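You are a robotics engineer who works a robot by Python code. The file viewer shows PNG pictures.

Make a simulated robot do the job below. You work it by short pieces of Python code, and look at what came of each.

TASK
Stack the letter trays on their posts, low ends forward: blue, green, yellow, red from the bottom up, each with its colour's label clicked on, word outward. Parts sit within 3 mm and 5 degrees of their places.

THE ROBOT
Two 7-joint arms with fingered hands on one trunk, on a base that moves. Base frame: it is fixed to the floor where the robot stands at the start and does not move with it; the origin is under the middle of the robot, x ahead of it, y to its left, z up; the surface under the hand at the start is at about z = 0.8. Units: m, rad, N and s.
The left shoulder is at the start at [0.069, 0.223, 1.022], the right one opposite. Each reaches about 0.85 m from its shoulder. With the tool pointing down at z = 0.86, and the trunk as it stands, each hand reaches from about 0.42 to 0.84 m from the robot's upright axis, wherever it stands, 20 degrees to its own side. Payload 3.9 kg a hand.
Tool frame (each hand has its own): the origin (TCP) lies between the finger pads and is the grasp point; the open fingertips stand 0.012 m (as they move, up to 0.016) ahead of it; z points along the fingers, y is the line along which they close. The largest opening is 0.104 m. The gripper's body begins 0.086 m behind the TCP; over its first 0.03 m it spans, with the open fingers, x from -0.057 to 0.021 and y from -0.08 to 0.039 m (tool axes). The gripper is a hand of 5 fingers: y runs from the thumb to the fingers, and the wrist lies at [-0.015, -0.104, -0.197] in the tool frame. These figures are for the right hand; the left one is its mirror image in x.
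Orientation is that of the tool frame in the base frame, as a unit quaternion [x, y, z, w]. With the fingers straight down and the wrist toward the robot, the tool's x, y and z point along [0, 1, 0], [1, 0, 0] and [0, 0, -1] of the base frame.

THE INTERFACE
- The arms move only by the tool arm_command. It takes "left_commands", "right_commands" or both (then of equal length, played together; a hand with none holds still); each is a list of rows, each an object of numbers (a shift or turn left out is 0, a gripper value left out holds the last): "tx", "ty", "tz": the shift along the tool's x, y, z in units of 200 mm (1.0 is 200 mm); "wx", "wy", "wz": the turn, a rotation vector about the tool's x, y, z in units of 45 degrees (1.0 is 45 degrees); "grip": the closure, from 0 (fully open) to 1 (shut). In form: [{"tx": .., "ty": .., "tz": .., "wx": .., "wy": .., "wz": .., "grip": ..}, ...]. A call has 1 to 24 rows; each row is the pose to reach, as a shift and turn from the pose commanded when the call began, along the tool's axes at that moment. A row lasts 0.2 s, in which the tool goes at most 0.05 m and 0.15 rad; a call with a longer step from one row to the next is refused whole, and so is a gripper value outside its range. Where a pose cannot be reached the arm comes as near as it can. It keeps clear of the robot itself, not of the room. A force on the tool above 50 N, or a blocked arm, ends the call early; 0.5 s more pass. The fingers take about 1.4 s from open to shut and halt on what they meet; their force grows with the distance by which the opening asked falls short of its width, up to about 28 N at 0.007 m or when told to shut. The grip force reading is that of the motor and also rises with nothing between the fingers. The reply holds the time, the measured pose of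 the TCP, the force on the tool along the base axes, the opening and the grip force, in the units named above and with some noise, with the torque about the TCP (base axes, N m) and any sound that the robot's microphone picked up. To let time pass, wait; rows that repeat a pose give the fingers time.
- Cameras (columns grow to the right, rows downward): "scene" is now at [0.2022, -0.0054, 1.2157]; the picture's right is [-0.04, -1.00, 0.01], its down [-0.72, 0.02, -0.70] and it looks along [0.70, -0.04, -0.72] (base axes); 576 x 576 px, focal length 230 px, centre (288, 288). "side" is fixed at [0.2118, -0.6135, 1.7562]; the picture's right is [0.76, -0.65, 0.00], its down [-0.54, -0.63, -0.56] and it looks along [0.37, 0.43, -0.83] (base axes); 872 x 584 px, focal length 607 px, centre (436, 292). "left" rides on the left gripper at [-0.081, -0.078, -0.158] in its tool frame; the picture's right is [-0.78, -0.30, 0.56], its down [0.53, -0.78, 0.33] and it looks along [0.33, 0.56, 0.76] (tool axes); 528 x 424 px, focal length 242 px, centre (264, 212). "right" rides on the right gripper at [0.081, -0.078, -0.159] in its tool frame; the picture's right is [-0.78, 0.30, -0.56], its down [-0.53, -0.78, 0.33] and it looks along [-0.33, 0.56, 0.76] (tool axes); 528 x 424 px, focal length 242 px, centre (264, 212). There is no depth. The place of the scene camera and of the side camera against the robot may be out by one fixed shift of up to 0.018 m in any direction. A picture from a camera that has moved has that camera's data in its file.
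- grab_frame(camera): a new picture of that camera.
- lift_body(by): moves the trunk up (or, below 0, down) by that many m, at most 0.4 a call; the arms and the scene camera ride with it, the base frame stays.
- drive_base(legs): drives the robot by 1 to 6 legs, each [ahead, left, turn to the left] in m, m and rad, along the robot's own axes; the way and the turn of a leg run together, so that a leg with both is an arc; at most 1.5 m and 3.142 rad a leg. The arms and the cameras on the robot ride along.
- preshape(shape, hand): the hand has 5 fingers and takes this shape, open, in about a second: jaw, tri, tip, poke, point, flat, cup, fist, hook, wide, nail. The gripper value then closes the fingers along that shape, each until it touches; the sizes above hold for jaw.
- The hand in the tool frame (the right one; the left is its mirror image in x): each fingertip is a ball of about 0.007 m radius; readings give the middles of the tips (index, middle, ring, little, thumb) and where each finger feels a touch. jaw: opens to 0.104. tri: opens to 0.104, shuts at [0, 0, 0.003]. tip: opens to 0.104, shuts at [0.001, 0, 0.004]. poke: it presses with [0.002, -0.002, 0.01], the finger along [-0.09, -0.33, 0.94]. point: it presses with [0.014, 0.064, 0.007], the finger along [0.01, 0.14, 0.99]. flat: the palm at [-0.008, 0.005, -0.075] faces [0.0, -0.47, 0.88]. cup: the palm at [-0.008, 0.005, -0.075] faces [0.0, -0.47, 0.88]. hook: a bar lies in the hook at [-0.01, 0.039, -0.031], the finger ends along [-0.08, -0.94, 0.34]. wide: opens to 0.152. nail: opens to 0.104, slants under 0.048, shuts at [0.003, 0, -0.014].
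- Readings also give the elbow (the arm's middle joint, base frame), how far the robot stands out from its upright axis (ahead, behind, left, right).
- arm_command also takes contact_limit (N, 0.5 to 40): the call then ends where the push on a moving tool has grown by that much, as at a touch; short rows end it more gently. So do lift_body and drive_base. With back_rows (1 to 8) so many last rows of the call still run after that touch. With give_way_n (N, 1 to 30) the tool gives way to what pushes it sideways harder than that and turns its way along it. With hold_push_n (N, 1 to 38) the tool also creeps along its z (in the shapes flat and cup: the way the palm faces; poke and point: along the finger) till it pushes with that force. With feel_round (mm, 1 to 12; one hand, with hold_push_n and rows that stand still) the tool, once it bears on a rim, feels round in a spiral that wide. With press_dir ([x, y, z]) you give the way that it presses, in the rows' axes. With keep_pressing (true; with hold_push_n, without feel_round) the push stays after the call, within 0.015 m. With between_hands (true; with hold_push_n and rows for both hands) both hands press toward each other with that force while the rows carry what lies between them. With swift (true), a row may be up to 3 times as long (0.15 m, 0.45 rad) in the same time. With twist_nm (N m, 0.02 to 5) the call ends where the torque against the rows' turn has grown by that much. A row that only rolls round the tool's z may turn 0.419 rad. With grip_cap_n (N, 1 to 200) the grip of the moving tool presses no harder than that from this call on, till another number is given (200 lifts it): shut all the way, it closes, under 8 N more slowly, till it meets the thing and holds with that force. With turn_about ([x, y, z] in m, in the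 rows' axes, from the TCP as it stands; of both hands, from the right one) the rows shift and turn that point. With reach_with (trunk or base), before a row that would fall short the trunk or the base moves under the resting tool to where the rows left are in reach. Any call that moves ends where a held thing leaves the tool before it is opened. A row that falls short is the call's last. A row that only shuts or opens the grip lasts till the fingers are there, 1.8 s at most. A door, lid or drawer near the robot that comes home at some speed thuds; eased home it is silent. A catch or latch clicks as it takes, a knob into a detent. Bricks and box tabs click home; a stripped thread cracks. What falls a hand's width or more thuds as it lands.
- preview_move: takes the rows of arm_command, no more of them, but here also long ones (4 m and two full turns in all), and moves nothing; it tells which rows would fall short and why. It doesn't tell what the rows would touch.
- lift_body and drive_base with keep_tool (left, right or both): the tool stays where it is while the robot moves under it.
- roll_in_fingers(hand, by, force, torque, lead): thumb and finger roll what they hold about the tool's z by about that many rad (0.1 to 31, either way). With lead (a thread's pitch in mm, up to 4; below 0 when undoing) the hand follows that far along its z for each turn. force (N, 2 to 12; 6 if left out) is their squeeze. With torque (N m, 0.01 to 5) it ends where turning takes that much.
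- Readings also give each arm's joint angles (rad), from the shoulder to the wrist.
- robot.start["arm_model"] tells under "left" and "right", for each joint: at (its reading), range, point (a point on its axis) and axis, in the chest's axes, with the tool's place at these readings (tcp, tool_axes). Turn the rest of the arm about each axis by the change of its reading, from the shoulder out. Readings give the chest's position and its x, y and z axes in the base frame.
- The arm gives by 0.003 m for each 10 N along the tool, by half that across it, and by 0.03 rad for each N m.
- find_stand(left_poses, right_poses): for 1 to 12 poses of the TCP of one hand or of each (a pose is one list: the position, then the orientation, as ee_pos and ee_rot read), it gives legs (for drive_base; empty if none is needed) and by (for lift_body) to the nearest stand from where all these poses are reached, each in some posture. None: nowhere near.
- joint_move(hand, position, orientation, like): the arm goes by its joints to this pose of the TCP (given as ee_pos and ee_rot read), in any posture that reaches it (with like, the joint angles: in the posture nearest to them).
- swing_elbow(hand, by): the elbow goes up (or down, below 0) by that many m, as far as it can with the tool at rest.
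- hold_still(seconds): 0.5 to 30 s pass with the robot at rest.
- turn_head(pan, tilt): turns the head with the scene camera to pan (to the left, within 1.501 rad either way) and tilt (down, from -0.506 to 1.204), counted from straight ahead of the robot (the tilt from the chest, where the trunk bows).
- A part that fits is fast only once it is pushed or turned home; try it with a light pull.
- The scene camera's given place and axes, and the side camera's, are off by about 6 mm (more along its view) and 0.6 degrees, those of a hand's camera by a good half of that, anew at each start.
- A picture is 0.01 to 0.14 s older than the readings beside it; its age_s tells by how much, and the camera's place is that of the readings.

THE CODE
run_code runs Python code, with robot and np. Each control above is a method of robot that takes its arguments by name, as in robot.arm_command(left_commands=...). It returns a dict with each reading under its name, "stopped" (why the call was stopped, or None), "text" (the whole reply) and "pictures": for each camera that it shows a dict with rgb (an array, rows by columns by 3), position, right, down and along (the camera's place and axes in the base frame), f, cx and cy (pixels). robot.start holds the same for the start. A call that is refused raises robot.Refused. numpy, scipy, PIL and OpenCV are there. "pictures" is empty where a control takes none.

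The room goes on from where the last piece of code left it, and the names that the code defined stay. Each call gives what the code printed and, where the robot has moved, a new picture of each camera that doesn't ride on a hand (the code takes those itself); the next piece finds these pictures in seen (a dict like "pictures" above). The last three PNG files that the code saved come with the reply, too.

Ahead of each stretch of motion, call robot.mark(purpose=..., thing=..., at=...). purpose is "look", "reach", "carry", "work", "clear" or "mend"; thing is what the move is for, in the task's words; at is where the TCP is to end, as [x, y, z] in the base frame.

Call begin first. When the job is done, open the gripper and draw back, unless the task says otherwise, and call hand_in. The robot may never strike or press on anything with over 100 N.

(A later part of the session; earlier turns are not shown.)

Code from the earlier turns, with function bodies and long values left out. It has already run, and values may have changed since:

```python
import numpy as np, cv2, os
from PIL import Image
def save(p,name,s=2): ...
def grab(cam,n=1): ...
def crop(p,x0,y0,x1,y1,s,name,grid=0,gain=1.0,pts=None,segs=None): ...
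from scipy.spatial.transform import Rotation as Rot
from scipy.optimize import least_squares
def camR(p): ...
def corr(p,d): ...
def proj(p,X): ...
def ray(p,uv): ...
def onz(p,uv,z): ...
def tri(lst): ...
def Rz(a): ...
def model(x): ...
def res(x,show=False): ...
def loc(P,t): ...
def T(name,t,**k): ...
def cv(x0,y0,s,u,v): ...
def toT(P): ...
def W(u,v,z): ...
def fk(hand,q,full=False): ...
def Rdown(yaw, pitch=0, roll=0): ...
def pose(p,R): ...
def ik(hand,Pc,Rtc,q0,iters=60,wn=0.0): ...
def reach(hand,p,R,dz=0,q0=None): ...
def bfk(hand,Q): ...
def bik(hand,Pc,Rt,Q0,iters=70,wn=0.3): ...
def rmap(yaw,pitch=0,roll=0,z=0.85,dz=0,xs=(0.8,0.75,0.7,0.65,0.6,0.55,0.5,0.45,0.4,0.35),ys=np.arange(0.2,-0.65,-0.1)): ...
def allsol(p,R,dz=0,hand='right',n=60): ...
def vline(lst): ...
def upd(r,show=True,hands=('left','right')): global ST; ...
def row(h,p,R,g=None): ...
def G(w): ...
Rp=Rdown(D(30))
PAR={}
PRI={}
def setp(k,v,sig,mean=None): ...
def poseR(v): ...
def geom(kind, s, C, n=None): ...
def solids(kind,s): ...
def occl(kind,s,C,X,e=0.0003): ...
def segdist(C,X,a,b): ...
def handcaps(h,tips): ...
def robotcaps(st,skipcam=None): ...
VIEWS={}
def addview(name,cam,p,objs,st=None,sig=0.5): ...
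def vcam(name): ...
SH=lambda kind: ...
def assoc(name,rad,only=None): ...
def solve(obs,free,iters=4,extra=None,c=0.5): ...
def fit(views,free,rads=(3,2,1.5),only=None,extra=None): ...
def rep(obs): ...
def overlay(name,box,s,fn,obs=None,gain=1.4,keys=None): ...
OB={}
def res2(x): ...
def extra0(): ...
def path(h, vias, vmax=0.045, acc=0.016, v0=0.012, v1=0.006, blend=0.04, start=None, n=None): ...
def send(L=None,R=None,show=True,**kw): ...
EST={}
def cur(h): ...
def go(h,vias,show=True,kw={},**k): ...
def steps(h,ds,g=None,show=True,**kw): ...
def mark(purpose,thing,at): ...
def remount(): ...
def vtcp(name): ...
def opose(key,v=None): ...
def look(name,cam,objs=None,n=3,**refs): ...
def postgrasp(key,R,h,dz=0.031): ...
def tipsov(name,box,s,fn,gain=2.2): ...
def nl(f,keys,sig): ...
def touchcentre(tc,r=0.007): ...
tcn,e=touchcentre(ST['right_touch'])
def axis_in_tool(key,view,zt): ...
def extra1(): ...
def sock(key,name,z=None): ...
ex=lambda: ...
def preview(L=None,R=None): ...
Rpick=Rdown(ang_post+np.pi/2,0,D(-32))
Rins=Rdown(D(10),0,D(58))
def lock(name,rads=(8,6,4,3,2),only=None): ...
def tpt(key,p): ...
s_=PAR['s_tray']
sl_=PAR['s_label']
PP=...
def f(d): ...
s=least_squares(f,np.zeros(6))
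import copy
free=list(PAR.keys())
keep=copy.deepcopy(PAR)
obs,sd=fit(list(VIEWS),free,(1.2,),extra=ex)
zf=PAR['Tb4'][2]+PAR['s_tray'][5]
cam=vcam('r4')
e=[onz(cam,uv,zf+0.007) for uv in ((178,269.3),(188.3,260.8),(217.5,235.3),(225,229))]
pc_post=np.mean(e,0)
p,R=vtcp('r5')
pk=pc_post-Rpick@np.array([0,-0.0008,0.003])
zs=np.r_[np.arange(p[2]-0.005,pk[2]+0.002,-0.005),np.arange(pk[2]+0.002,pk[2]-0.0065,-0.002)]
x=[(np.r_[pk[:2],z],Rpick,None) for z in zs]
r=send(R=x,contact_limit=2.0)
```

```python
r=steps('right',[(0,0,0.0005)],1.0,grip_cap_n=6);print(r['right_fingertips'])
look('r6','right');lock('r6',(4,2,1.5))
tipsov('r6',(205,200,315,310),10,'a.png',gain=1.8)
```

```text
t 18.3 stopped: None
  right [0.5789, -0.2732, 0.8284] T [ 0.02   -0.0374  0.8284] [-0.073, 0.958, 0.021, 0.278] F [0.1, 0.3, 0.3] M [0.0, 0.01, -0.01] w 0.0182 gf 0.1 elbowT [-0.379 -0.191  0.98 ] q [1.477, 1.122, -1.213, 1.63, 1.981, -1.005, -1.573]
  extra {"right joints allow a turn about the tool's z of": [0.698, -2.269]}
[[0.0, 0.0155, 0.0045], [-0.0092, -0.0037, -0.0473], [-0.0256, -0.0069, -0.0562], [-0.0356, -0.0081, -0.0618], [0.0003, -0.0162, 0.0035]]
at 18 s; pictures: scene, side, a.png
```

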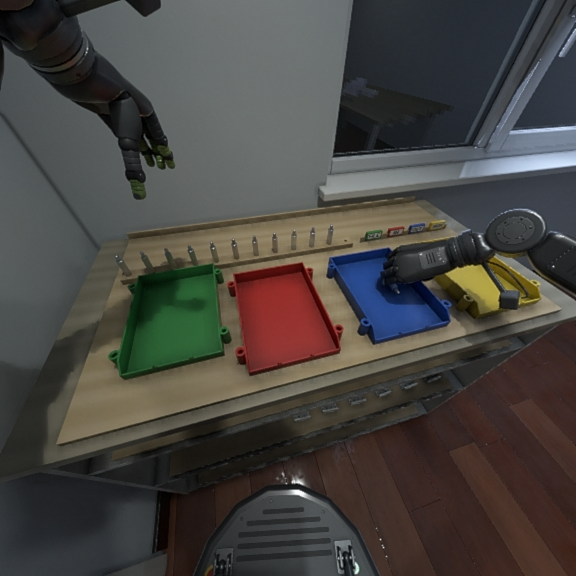

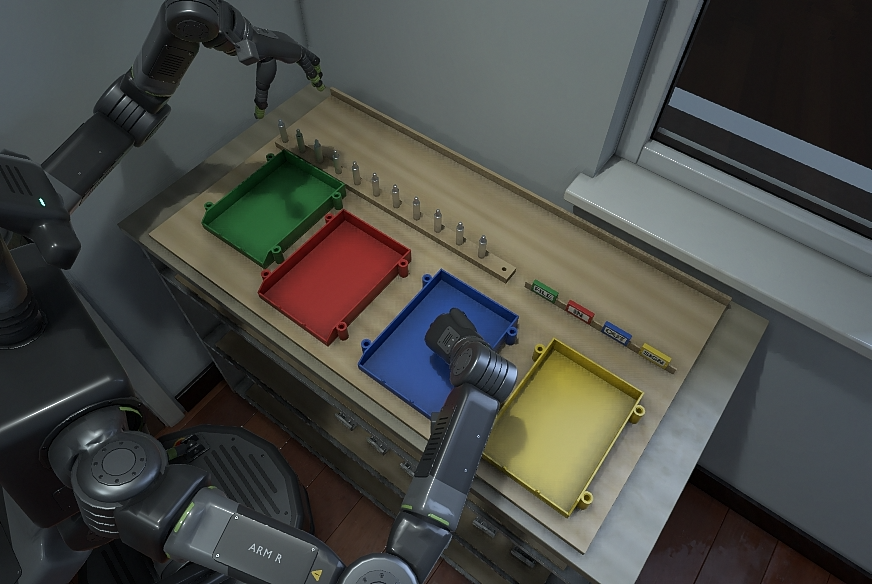

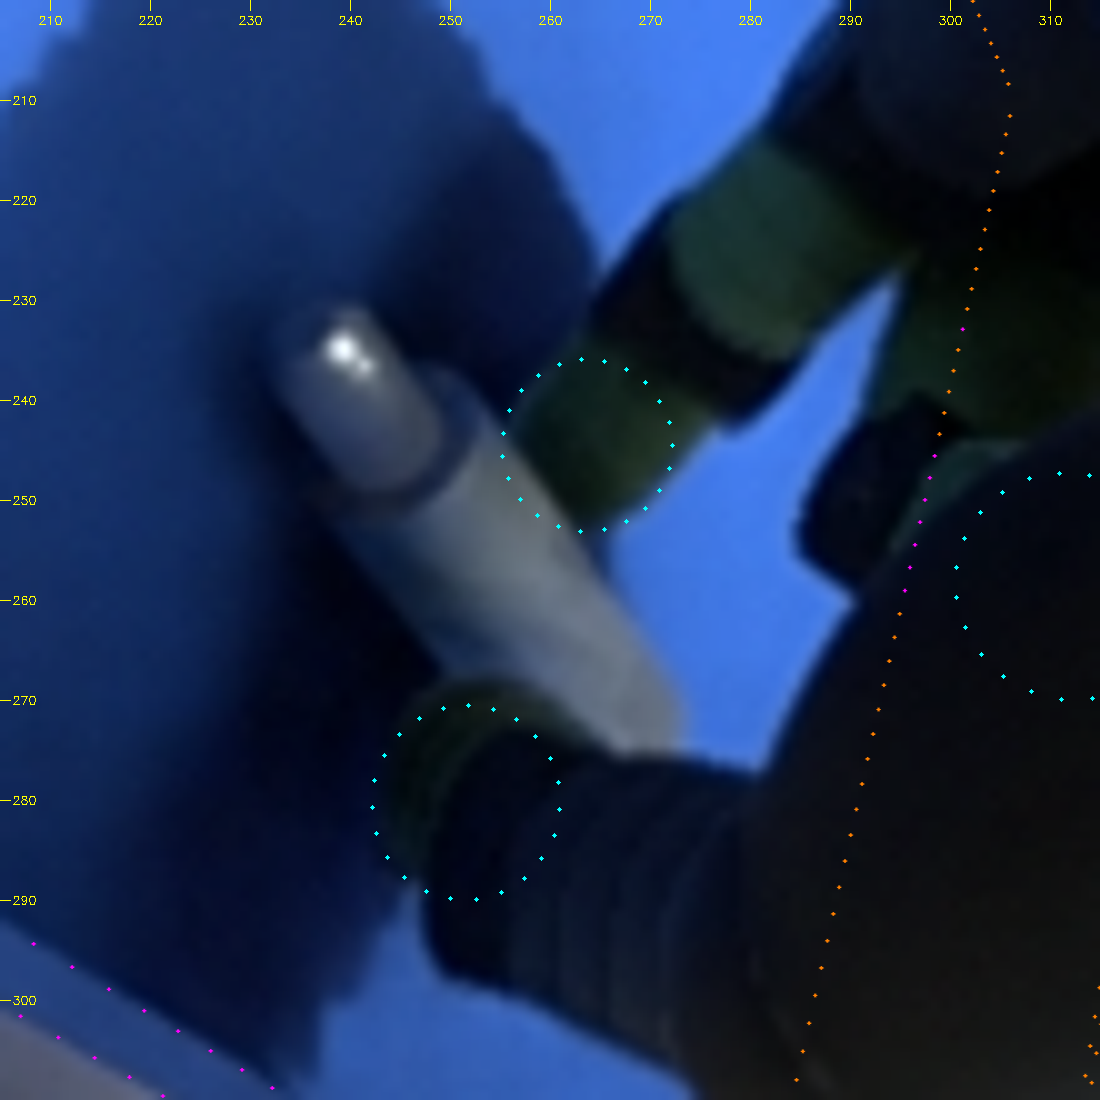

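```python
r=steps('right',[(0,0,-0.0005)]*4,1.0,grip_cap_n=6);print(r['right_fingertips'])
look('r7','right');lock('r7',(4,2,1.5))
tipsov('r7',(205,200,315,310),10,'a.png',gain=1.8)
```

```text
t 19.4 stopped: None
  right [0.5787, -0.2735, 0.8288] T [ 0.0198 -0.0376  0.8288] [-0.073, 0.958, 0.021, 0.278] F [-0.2, -0.8, 0.1] M [-0.01, 0.04, 0.02] w 0.0102 gf 2.9 elbowT [-0.379 -0.191  0.98 ] q [1.477, 1.122, -1.213, 1.63, 1.981, -1.005, -1.573]
  extra {'left_mean force': [-0.16, -0.28, -0.2], 'right_mean force': [-0.04, 0.12, 0.7], 'right_touch': [[0.0011, 0.0058, 0.006], None, None, None, [0.0016, -0.0075, 0.0037]], "right joints allow a turn about the tool's z of": [0.698, -2.269]}
[[0.0015, 0.0098, 0.0042], [-0.0095, -0.004, -0.0536], [-0.0253, -0.0071, -0.059], [-0.0354, -0.0068, -0.0661], [-0.0001, -0.0156, 0.003]]
at 19 s; pictures: scene, side, a.png
```

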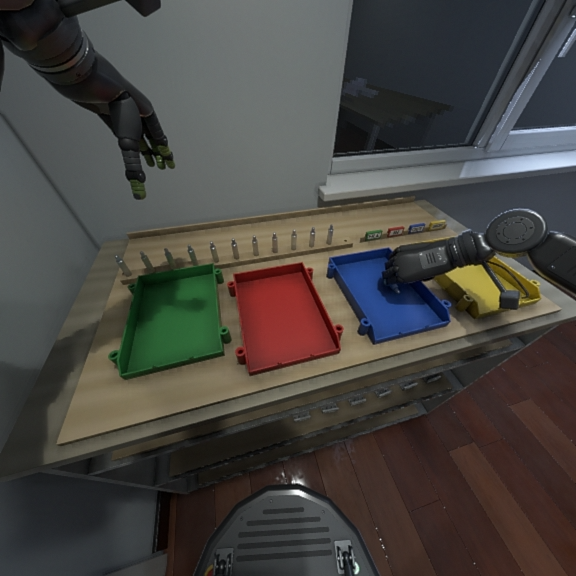

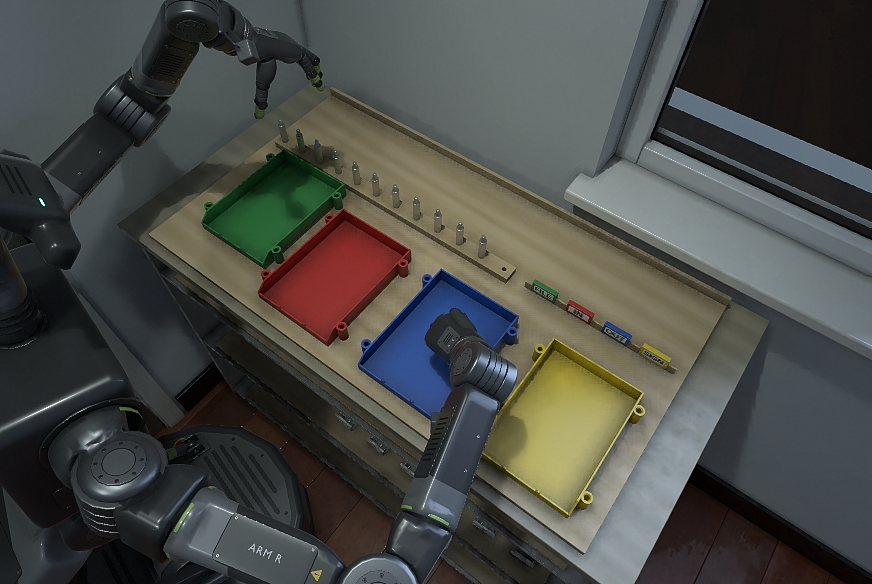

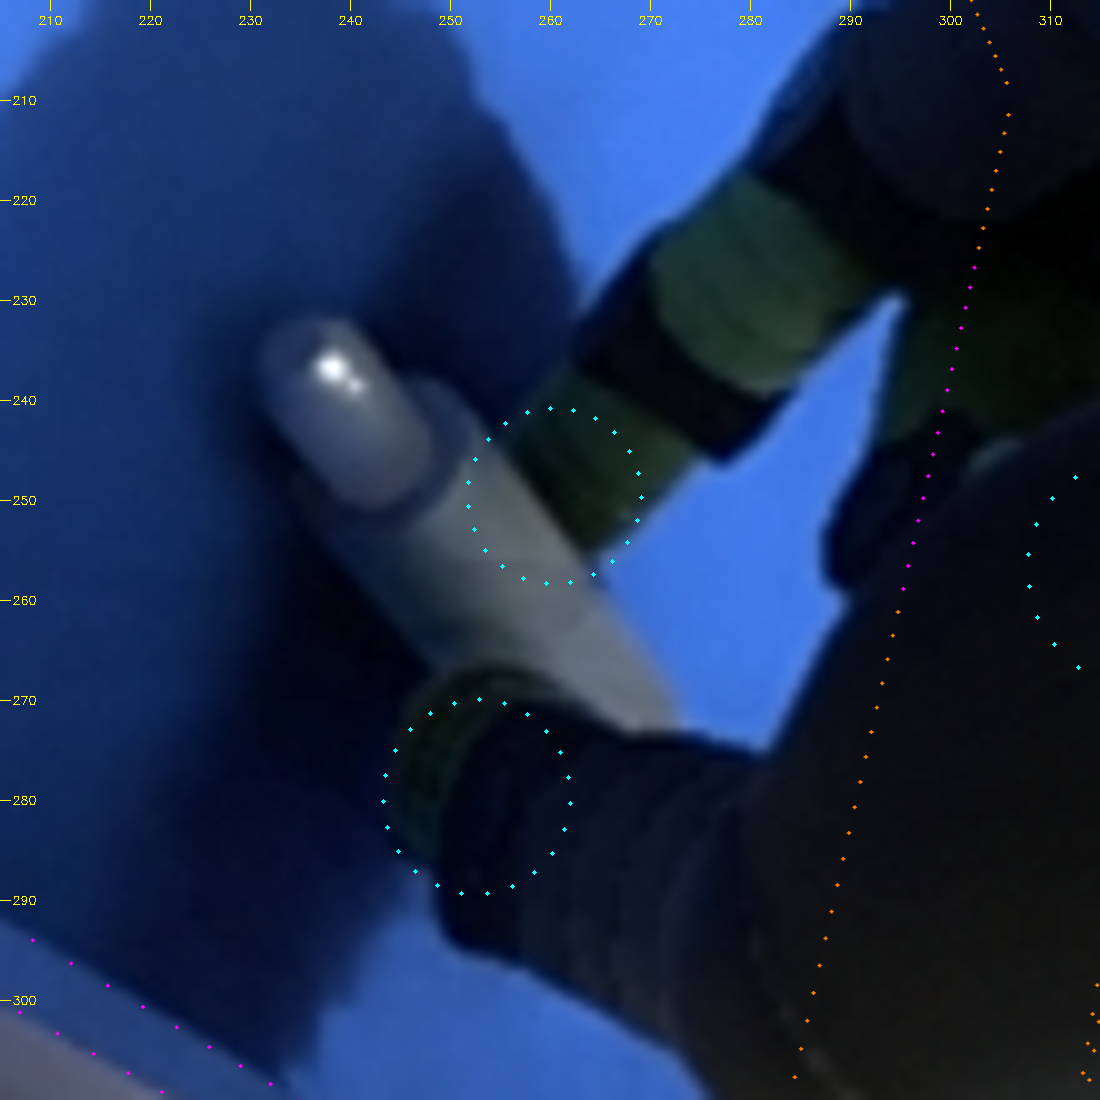

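```python
r=steps('right',[(0,0,z) for z in (0.002,0.006,0.013,0.021,0.031,0.041,0.05)],1.0,grip_cap_n=6);print(r['right_fingertips'])
look('r8','right');lock('r8',(4,2,1.5))
tipsov('r8',(205,200,315,310),10,'a.png',gain=1.8)
```

```text
t 21.2 stopped: None
  right [0.577, -0.2734, 0.8788] T [ 0.0181 -0.0372  0.8788] [-0.073, 0.958, 0.021, 0.278] F [0.0, 0.4, -0.5] M [0.01, 0.0, 0.04] w 0.0103 gf 3.0 elbowT [-0.375 -0.192  0.993] q [1.559, 1.117, -1.164, 1.627, 1.983, -1.108, -1.499]
  extra {'right_touch': [[0.0016, 0.0047, 0.004], None, None, None, [0.0021, -0.0088, 0.0049]], "right joints allow a turn about the tool's z of": [0.873, -2.269]}
[[0.0015, 0.0098, 0.0042], [-0.0095, -0.004, -0.0536], [-0.0253, -0.0071, -0.059], [-0.0354, -0.0068, -0.0661], [0.0003, -0.0141, 0.0041]]
at 21 s; pictures: scene, side, a.png
```

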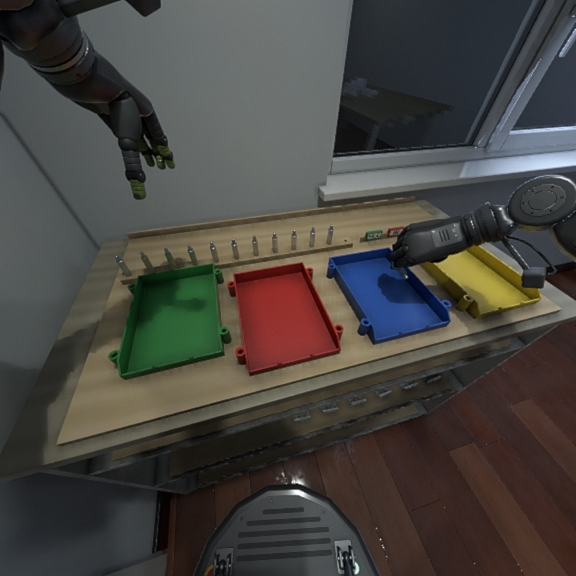

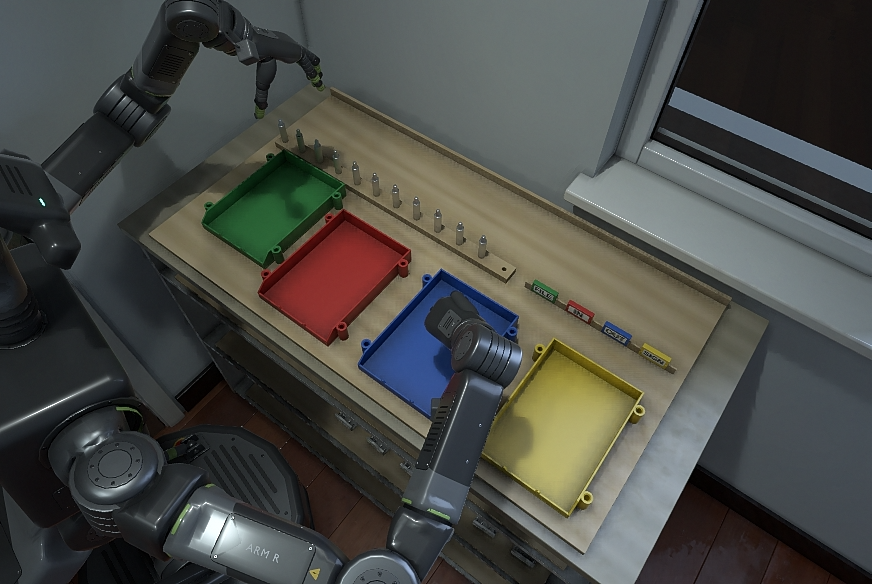

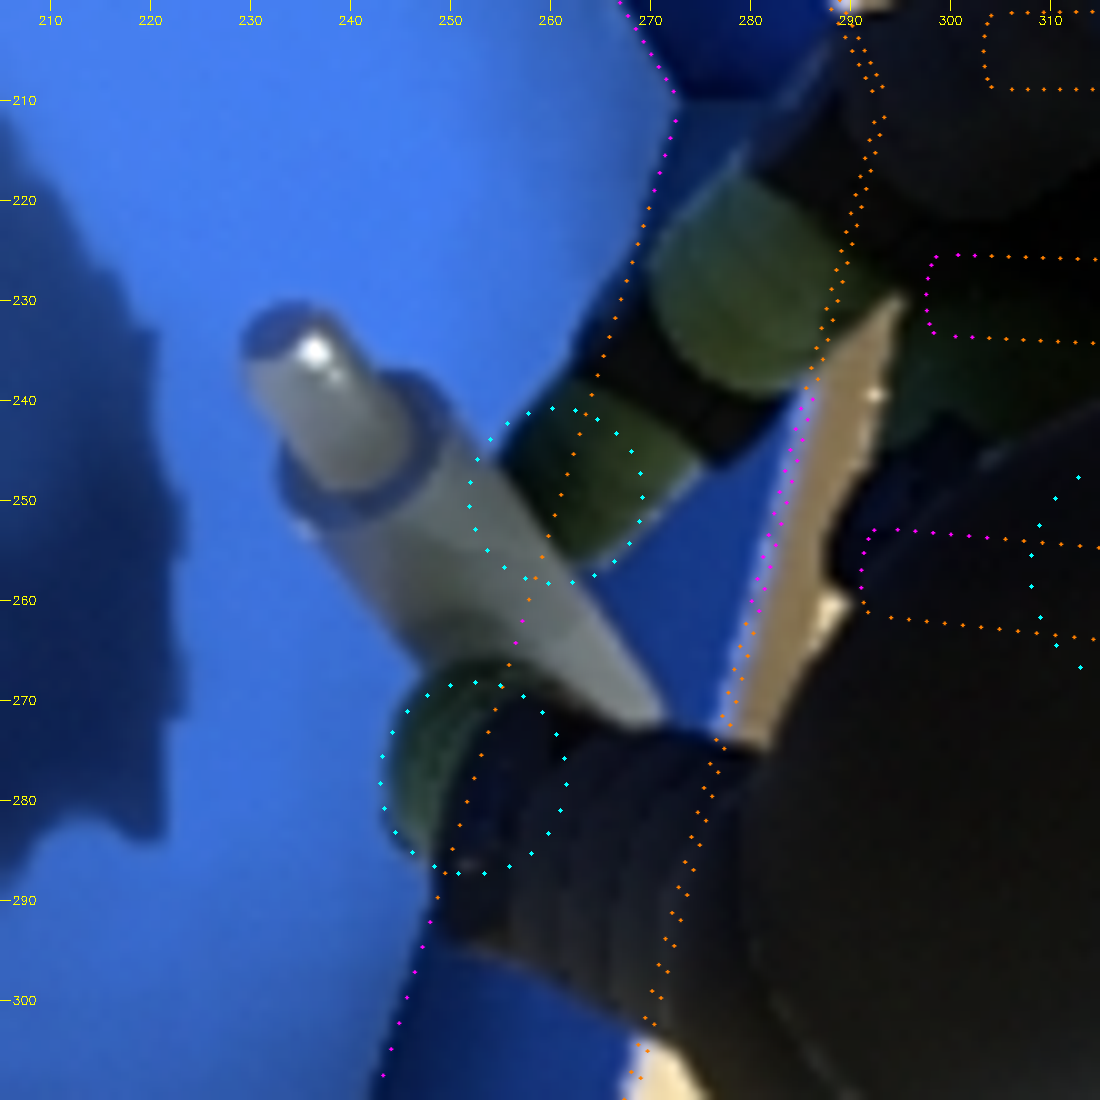

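```python
pinch=np.array([0.0015,-0.002,0.0047])
S_=sock('Tb4','FR');pins=S_+[0,0,0.0225]-Rins@pinch
p,R=cur('right')
x=path('right',[(p+[-0.02,-0.02,0.055],None,None),(pins+[0,0,0.06],Rins,None),(pins+[0,0,0.024],None,None)],blend=0.03,vmax=0.04)
print(len(x))
mark('carry','post',pins)
r=send(R=x);print(r['right_fingertips'],pins)
look('r9','right');lock('r9',(4,2,1.5));look('scene9','scene',n=5,right='r9');look('side9','side',n=5,right='r9');lock('scene9',(2,1.2))
tipsov('r9',(205,200,335,330),8,'a.png',gain=1.8)
u=proj(vcam('side9'),S_);overlay('side9',(u[0]-30,u[1]-45,u[0]+30,u[1]+20),14,'b.png',gain=1.6)
u=proj(vcam('scene9'),S_);overlay('scene9',(u[0]-25,u[1]-50,u[0]+45,u[1]+15),14,'c.png',gain=1.6)
```

```text
20
t 25.6 stopped: None
  right [0.4942, -0.3553, 0.8968] T [-0.0803 -0.0994  0.8968] [0.564, 0.666, 0.314, -0.373] F [-1.4, 0.6, 0.0] M [0.01, -0.03, -0.01] w 0.0103 gf 3.3 elbowT [-0.493 -0.207  1.012] q [1.471, 1.487, -1.321, 1.569, 2.627, -0.972, -0.117]
  extra {'right_touch': [[0.0006, 0.0049, 0.0053], None, None, None, [0.0022, -0.0072, 0.0058]], "right joints allow a turn about the tool's z of": [2.443, -1.571]}
[[0.0015, 0.0098, 0.0042], [-0.0095, -0.004, -0.0536], [-0.0253, -0.0071, -0.059], [-0.0354, -0.0068, -0.0661], [-0.0002, -0.0148, 0.0011]] [ 0.4937 -0.354   0.8715]
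at 26 s; pictures: scene, side, a.png, b.png, c.png
```

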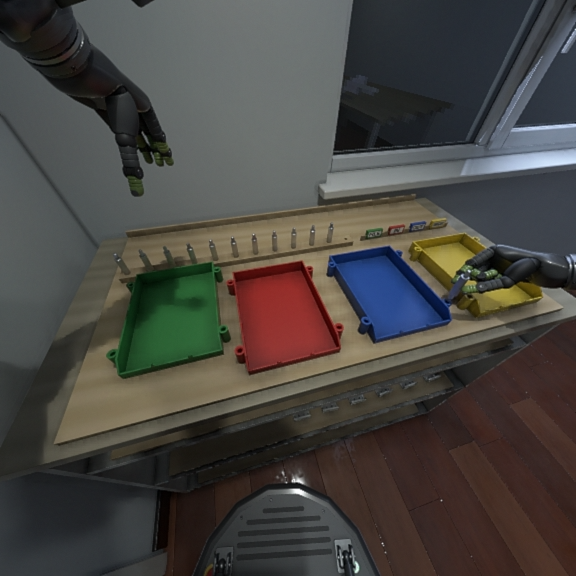

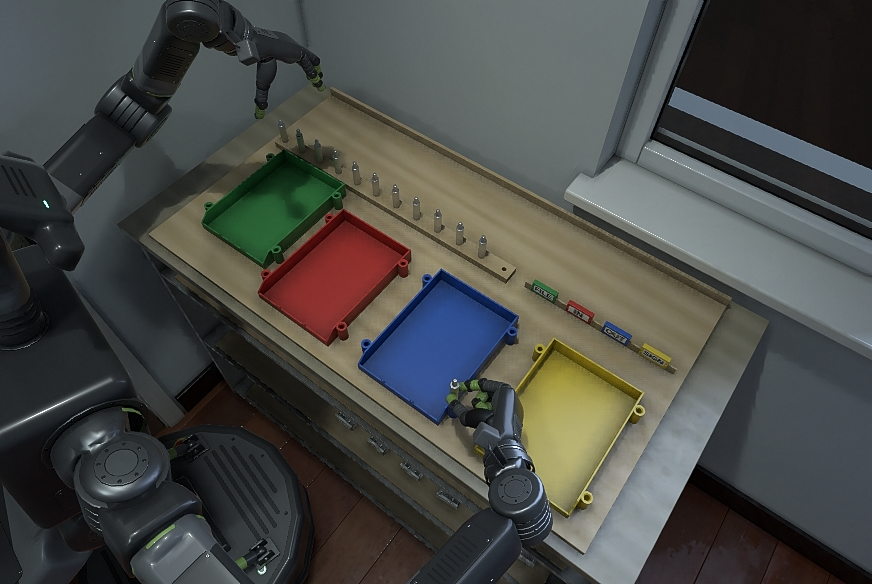

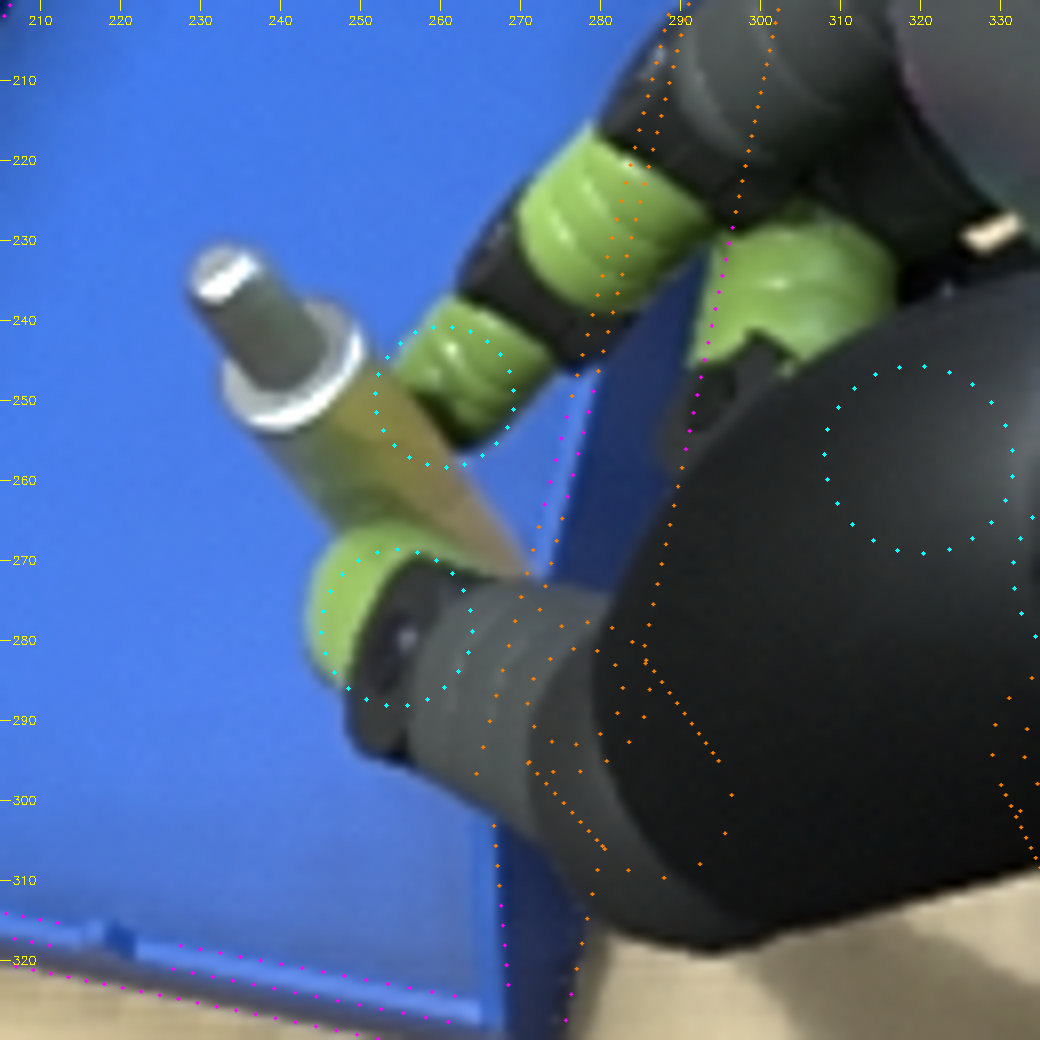

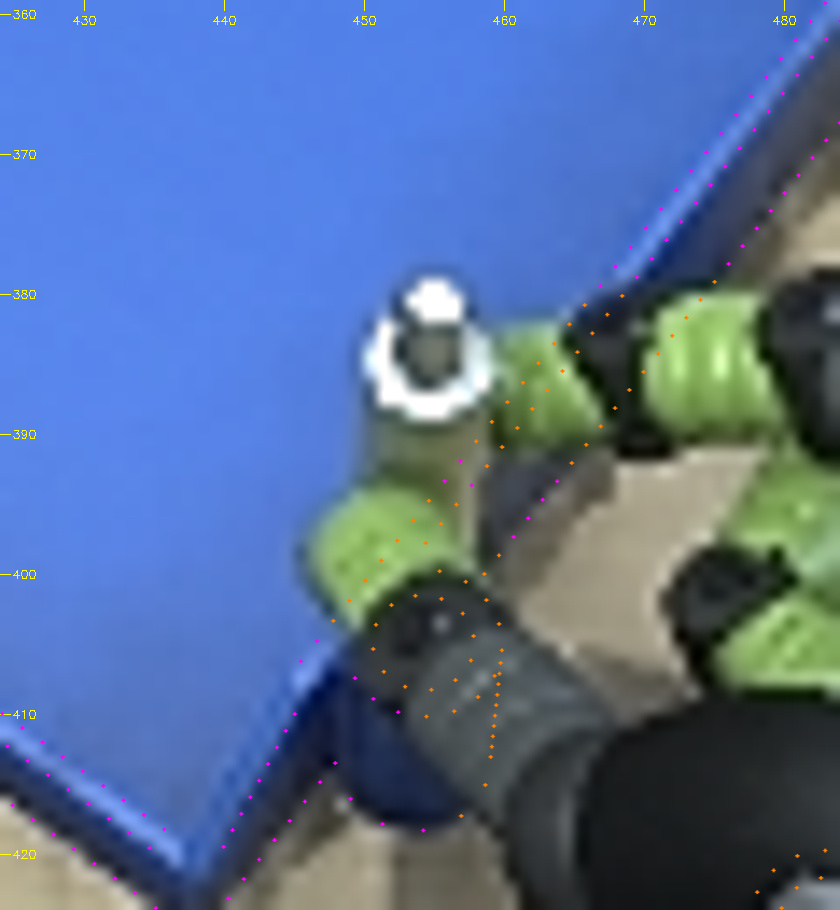

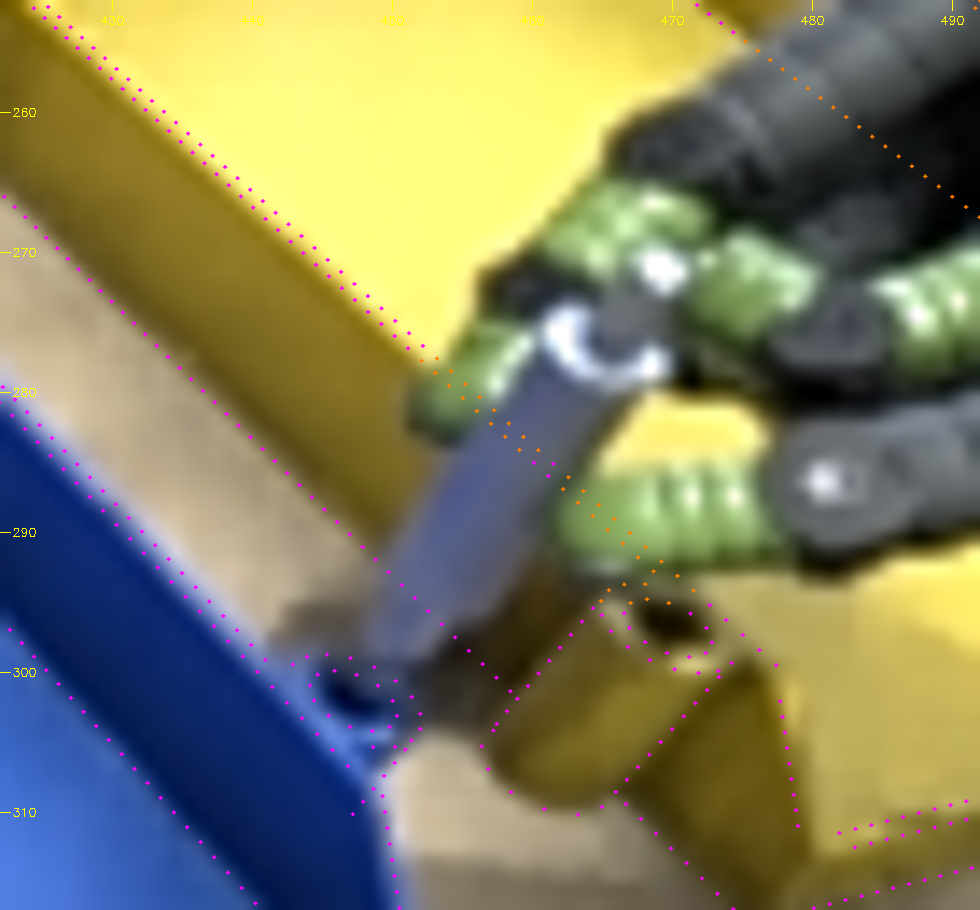

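```python
LB=PAR['s_post'][1];LS=0.0130
def ppt(key,z,view=None):
    t,R,_=opose(key,VIEWS[view] if view else None);return t+R[:,2]*z
setp('H',list(S_+[0,0,0.025])+[0,0,0],[.01,.01,.01,.1,.1,1e-4])
MP=[('r9',LB+LS,(233,234.6)),('r9',LB,(241.5,245.5)),('side9',LB+LS,(455,380.4)),('side9',LB,(454.6,384.6)),('scene9',LB+LS,(469,271.2)),('scene9',LB,(465.2,276.5)),('scene9',-0.011,(450,298))]
exm=lambda:nl(lambda:np.concatenate([proj(vcam(v),ppt('H',z))-uv for v,z,uv in MP]),['H'],0.3)
sd=solve([],['H'],4,exm);print(PAR['H'],sd,[(proj(vcam(v),ppt('H',z))-uv).round(1) for v,z,uv in MP])
for v in ('r9','side9','scene9'): VIEWS[v]['objs']['H']='postf';VIEWS[v]['caps0']=VIEWS[v]['caps'];VIEWS[v]['caps']=[(a,b,r*0.75) for a,b,r in VIEWS[v]['caps']]
obs,sd=fit(['r9','scene9','side9'],['H'],(1.5,1.2),only=['H'],extra=exm);rep(obs);print(PAR['H'],sd)
print('tip-socket',(ppt('H',-LS)-S_)*1000,'axis',opose('H')[1][:,2],'in tool',axis_in_tool('H','r9',0.005))
a=overlay('r9',(220,220,285,285),12,None,keys=['H']);u=proj(vcam('scene9'),S_);b=overlay('scene9',(u[0]-15,u[1]-45,u[0]+40,u[1]+20),12,None,keys=['H'])
Image.fromarray(np.hstack([a,b[:a.shape[0]]])).save('a.png')
```

```text
[ 0.4897 -0.3471  0.8735 -0.0071  0.0291  0.    ] {'H': array([0.0006, 0.0005, 0.0002, 0.0111, 0.0105, 0.0001])} [array([0.1, 0. ]), array([-0.3, -0.3]), array([0.2, 0.1]), array([ 0.1, -0.1]), array([0.1, 0.4]), array([-0. ,  0.5]), array([ 0.2, -0.1])]
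r9 38 med|r| 0.27; scene9 40 med|r| 0.28; side9 26 med|r| 0.25; 
[ 0.49   -0.3473  0.8734 -0.0097  0.0245 -0.    ] {'H': array([0.0002, 0.0002, 0.0002, 0.0055, 0.0042, 0.0001])}
tip-socket [-1.2269  2.1779 12.5511] axis [0.0245 0.0097 0.9997] in tool [ 0.0049 -0.001   0.005 ]
at 26 s; pictures: a.png
```

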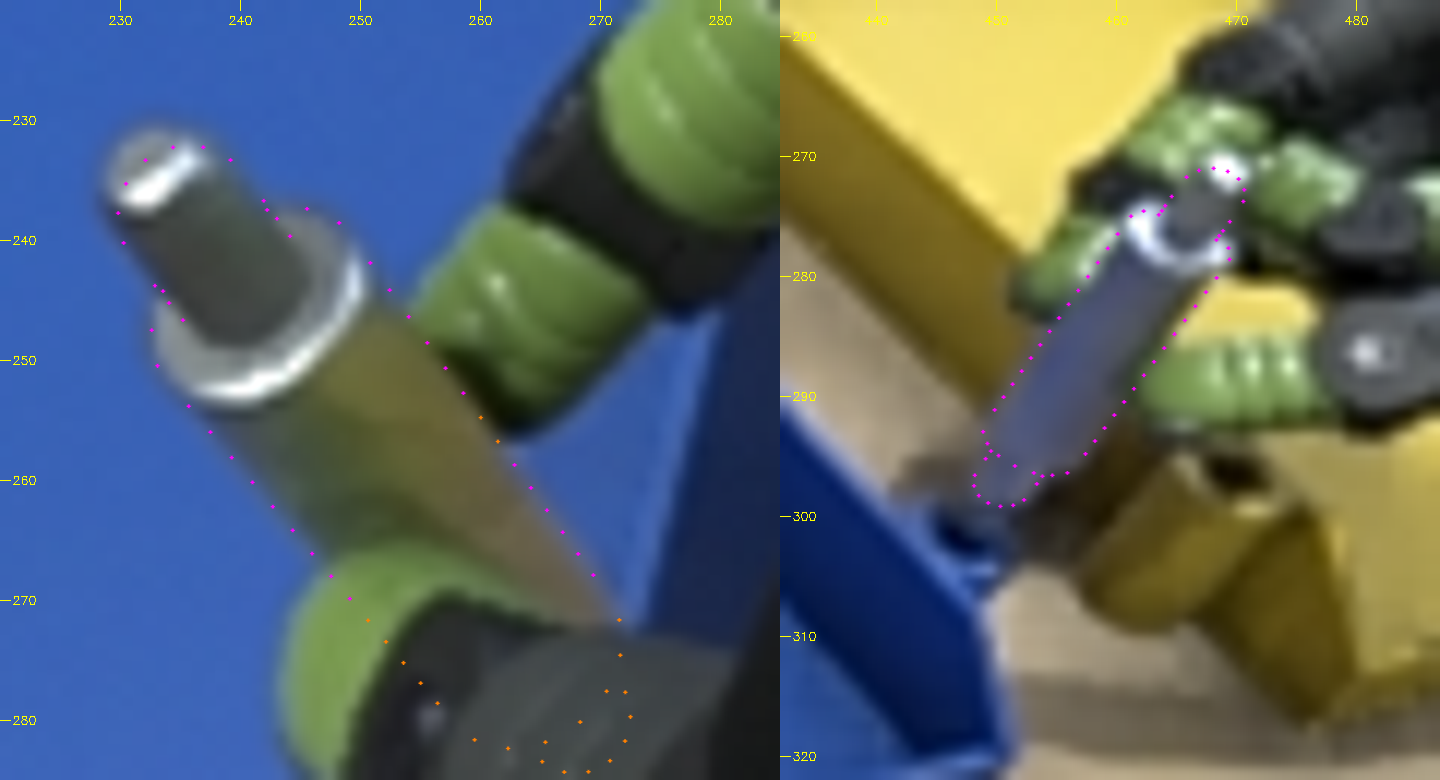

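```python
def rot_to_z(a):
    ax=np.cross(a,[0,0,1.]);n=np.linalg.norm(ax);return Rot.from_rotvec(ax/max(n,1e-9)*np.arcsin(n)).as_matrix()
p,R=vtcp('r9');EST['right']=(p,R)
dR=rot_to_z(opose('H')[1][:,2]);base=PAR['H'][:3]
pseat=S_+dR@(p-base);Rn=dR@R;print(pseat)
hs=[0.022,0.018,0.015,0.012,0.009,0.006,0.004,0.002,0.0,-0.002]
r=send(R=[(pseat+[0,0,h],Rn,None) for h in hs],contact_limit=3.0)
print(r['right_fingertips'],(np.array(r['right_ee_pos'])-pseat)*1000)
look('r10','right');lock('r10',(4,2,1.5));look('scene10','scene',n=5,right='r10');lock('scene10',(2,1.2))
setp('Hs',list(S_)+[0,0,0],[.01,.01,.01,.1,.1,1e-4])
for v in ('r10','scene10'): VIEWS[v]['objs']['Hs']='post'
a=overlay('r10',(220,220,285,285),12,None,keys=['Hs']);u=proj(vcam('scene10'),S_);b=overlay('scene10',(u[0]-15,u[1]-45,u[0]+40,u[1]+20),12,None,keys=['Hs'])
Image.fromarray(np.hstack([a,b[:a.shape[0]]])).save('a.png');print((vtcp('r10')[0]-pseat)*1000)
```

```text
[ 0.493  -0.3562  0.8711]
t 27.9 stopped: None
  right [0.4936, -0.3579, 0.8685] T [-0.0814 -0.1018  0.8685] [0.559, 0.671, 0.321, -0.366] F [-1.0, -0.2, 1.9] M [0.01, 0.02, 0.0] w 0.0103 gf 2.9 elbowT [-0.49  -0.207  1.001] q [1.403, 1.482, -1.339, 1.55, 2.702, -0.935, -0.25]
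  extra {'right_touch': [[0.0027, 0.0049, 0.0048], None, None, None, [0.0023, -0.0083, 0.0032]], "right joints allow a turn about the tool's z of": [2.443, -0.175]}
[[0.0015, 0.0098, 0.0042], [-0.0095, -0.004, -0.0536], [-0.0253, -0.0071, -0.059], [-0.0354, -0.0068, -0.0661], [0.0006, -0.014, 0.0018]] [ 0.5769 -1.7382 -2.5604]
[-0.1201  0.0469 -2.0183]
at 28 s; pictures: scene, side, a.png
```

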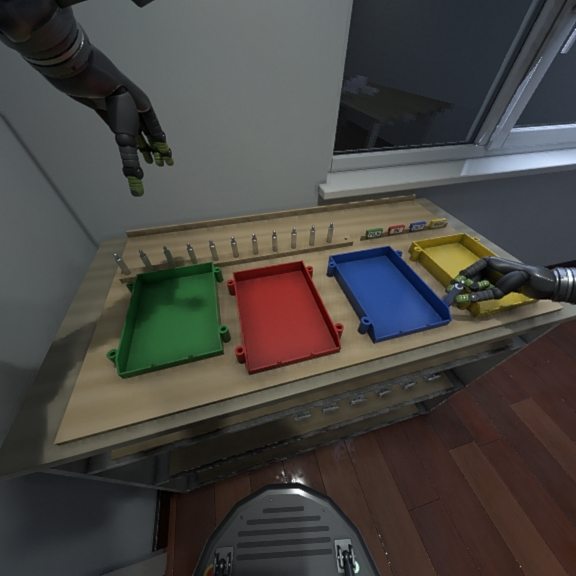

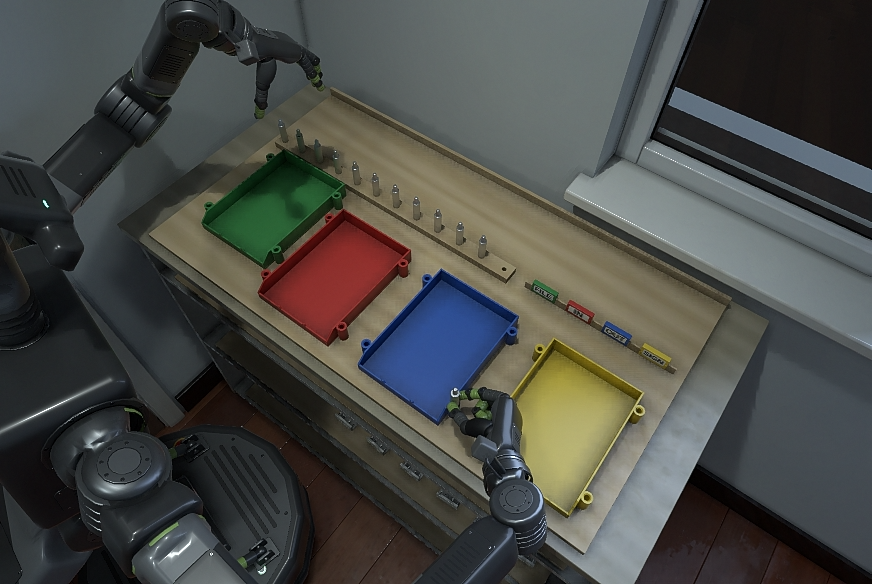

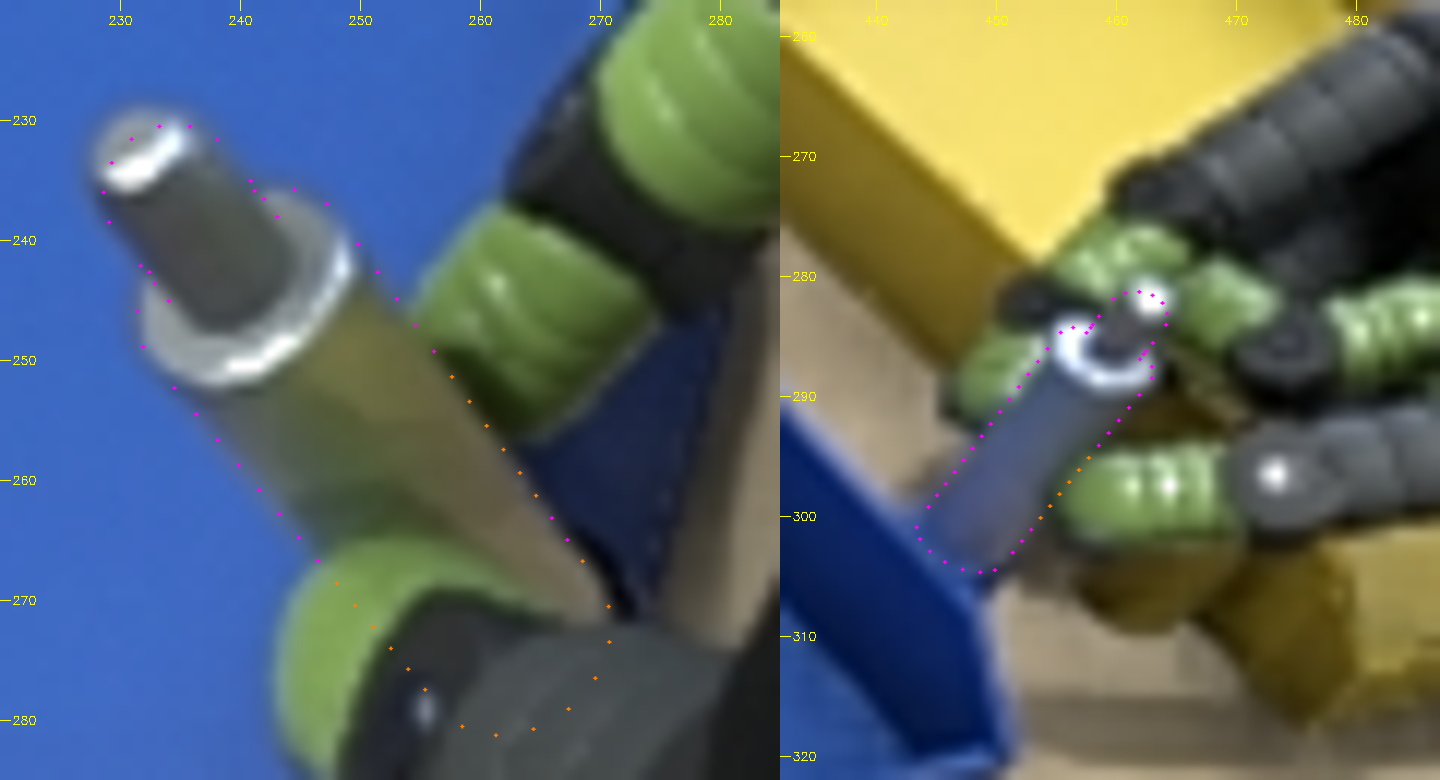

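```python
look('side10','side',n=5,right='r10');VIEWS['side10']['objs']['Hs']='post'
for v in ('r10','side10','scene10'): VIEWS[v]['caps']=[(a,b,r*0.75) for a,b,r in VIEWS[v]['caps']]
u=proj(vcam('side10'),S_);overlay('side10',(u[0]-20,u[1]-30,u[0]+20,u[1]+15),20,'b.png',gain=1.3,keys=['Hs'])
MP=[('r10',LB+LS,(231.9,232.8)),('r10',LB,(240.5,243.9))]
exm=lambda:nl(lambda:np.concatenate([proj(vcam(v),ppt('Hs',z))-uv for v,z,uv in MP]),['Hs'],0.3)
obs,sd=fit(['r10','scene10','side10'],['Hs'],(1.5,1.2),only=['Hs'],extra=exm);rep(obs);print((PAR['Hs']-np.r_[S_,0,0,0])*1000,sd)
```

```text
r10 39 med|r| 0.20; scene10 34 med|r| 0.51; side10 27 med|r| 0.22; 
[ 0.3419  0.4153  0.0148 10.3006 -7.4894 -0.    ] {'Hs': array([0.0003, 0.0004, 0.0003, 0.009 , 0.0066, 0.0001])}
at 28 s; pictures: b.png
```

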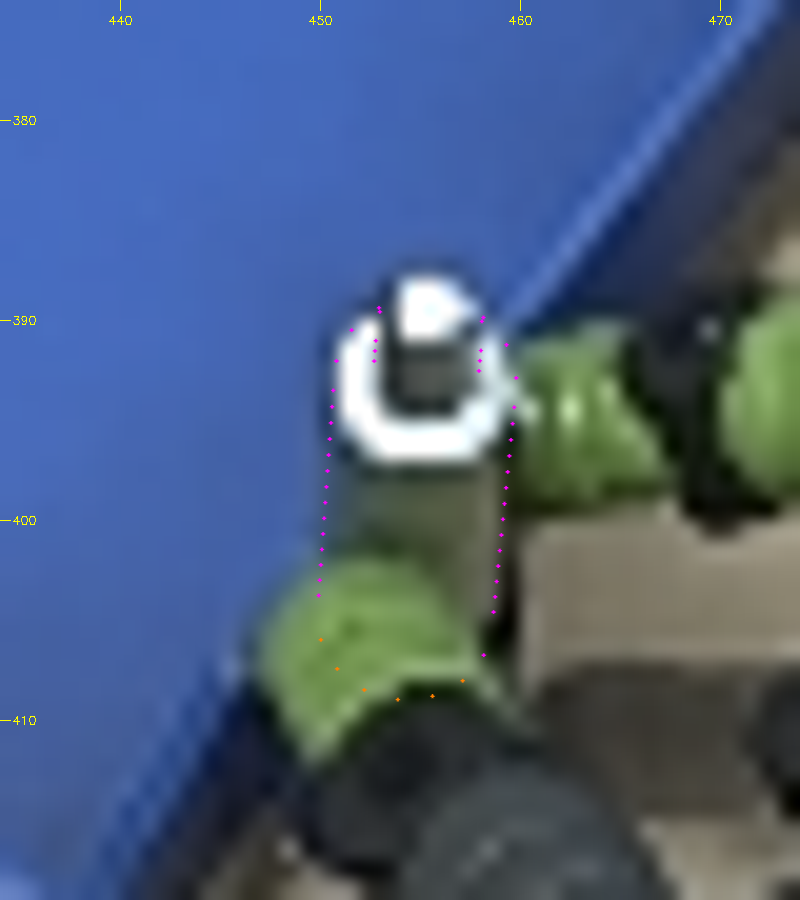

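```python
setp('bFR',list(S_)+[0,0,0],[.001,.001,.0005,.03,.03,1e-4]);OB['bFR']='post'
PINCH={'right':np.array([0.0008,-0.001,0.0045]),'left':np.array([-0.0008,-0.001,0.0045])}
GH=0.032
def postgrasp(key,R,h): return PAR[key][:3]+[0,0,GH]-R@PINCH[h]
p,R=cur('right')
mark('clear','post',p+[0,0,0.06])
steps('right',[(0,0,0)],G(0.034),show=False)
pg=postgrasp('P11',Rp,'right')
mark('reach','post',pg)
p,R=cur('right')
x=path('right',[(p+[0,0,0.068],R,None),(pg+[0,0,0.07],Rp,None),(pg+[0,0,0.02],None,0.032)],v0=0.008)
print(len(x));r=send(R=x);print(r['right_fingertips'],pg)
look('r11','right');lock('r11',(4,2,1.5));print(PAR['v_r11']*1000)
p,R=vtcp('r11');print((p-pg)*1000)
tipsov('r11',(180,180,320,320),7,'a.png',gain=1.8)
```

```text
14
t 33.3 stopped: None
  right [0.7396, -0.1473, 0.8852] T [0.204  0.0511 0.8852] [0.5, 0.866, 0.001, -0.001] F [-0.3, 0.6, -0.5] M [-0.02, 0.03, -0.03] w 0.0324 gf 0.1 elbowT [-0.191 -0.053  1.051] q [1.873, 0.401, -1.525, 0.873, 1.62, -1.04, -0.056]
  extra {"right joints allow a turn about the tool's z of": [1.571, -0.349]}
[[0.0005, 0.0234, 0.0036], [-0.009, -0.0039, -0.0479], [-0.0255, -0.0069, -0.0549], [-0.0364, -0.0072, -0.0623], [0.0, -0.0234, 0.0032]] [ 0.7402 -0.1494  0.865 ]
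[-0.7661 -0.6102 -0.9921  0.3684 -1.329   0.7683]
[-0.7758  2.5555 20.1818]
at 33 s; pictures: scene, side, a.png
```

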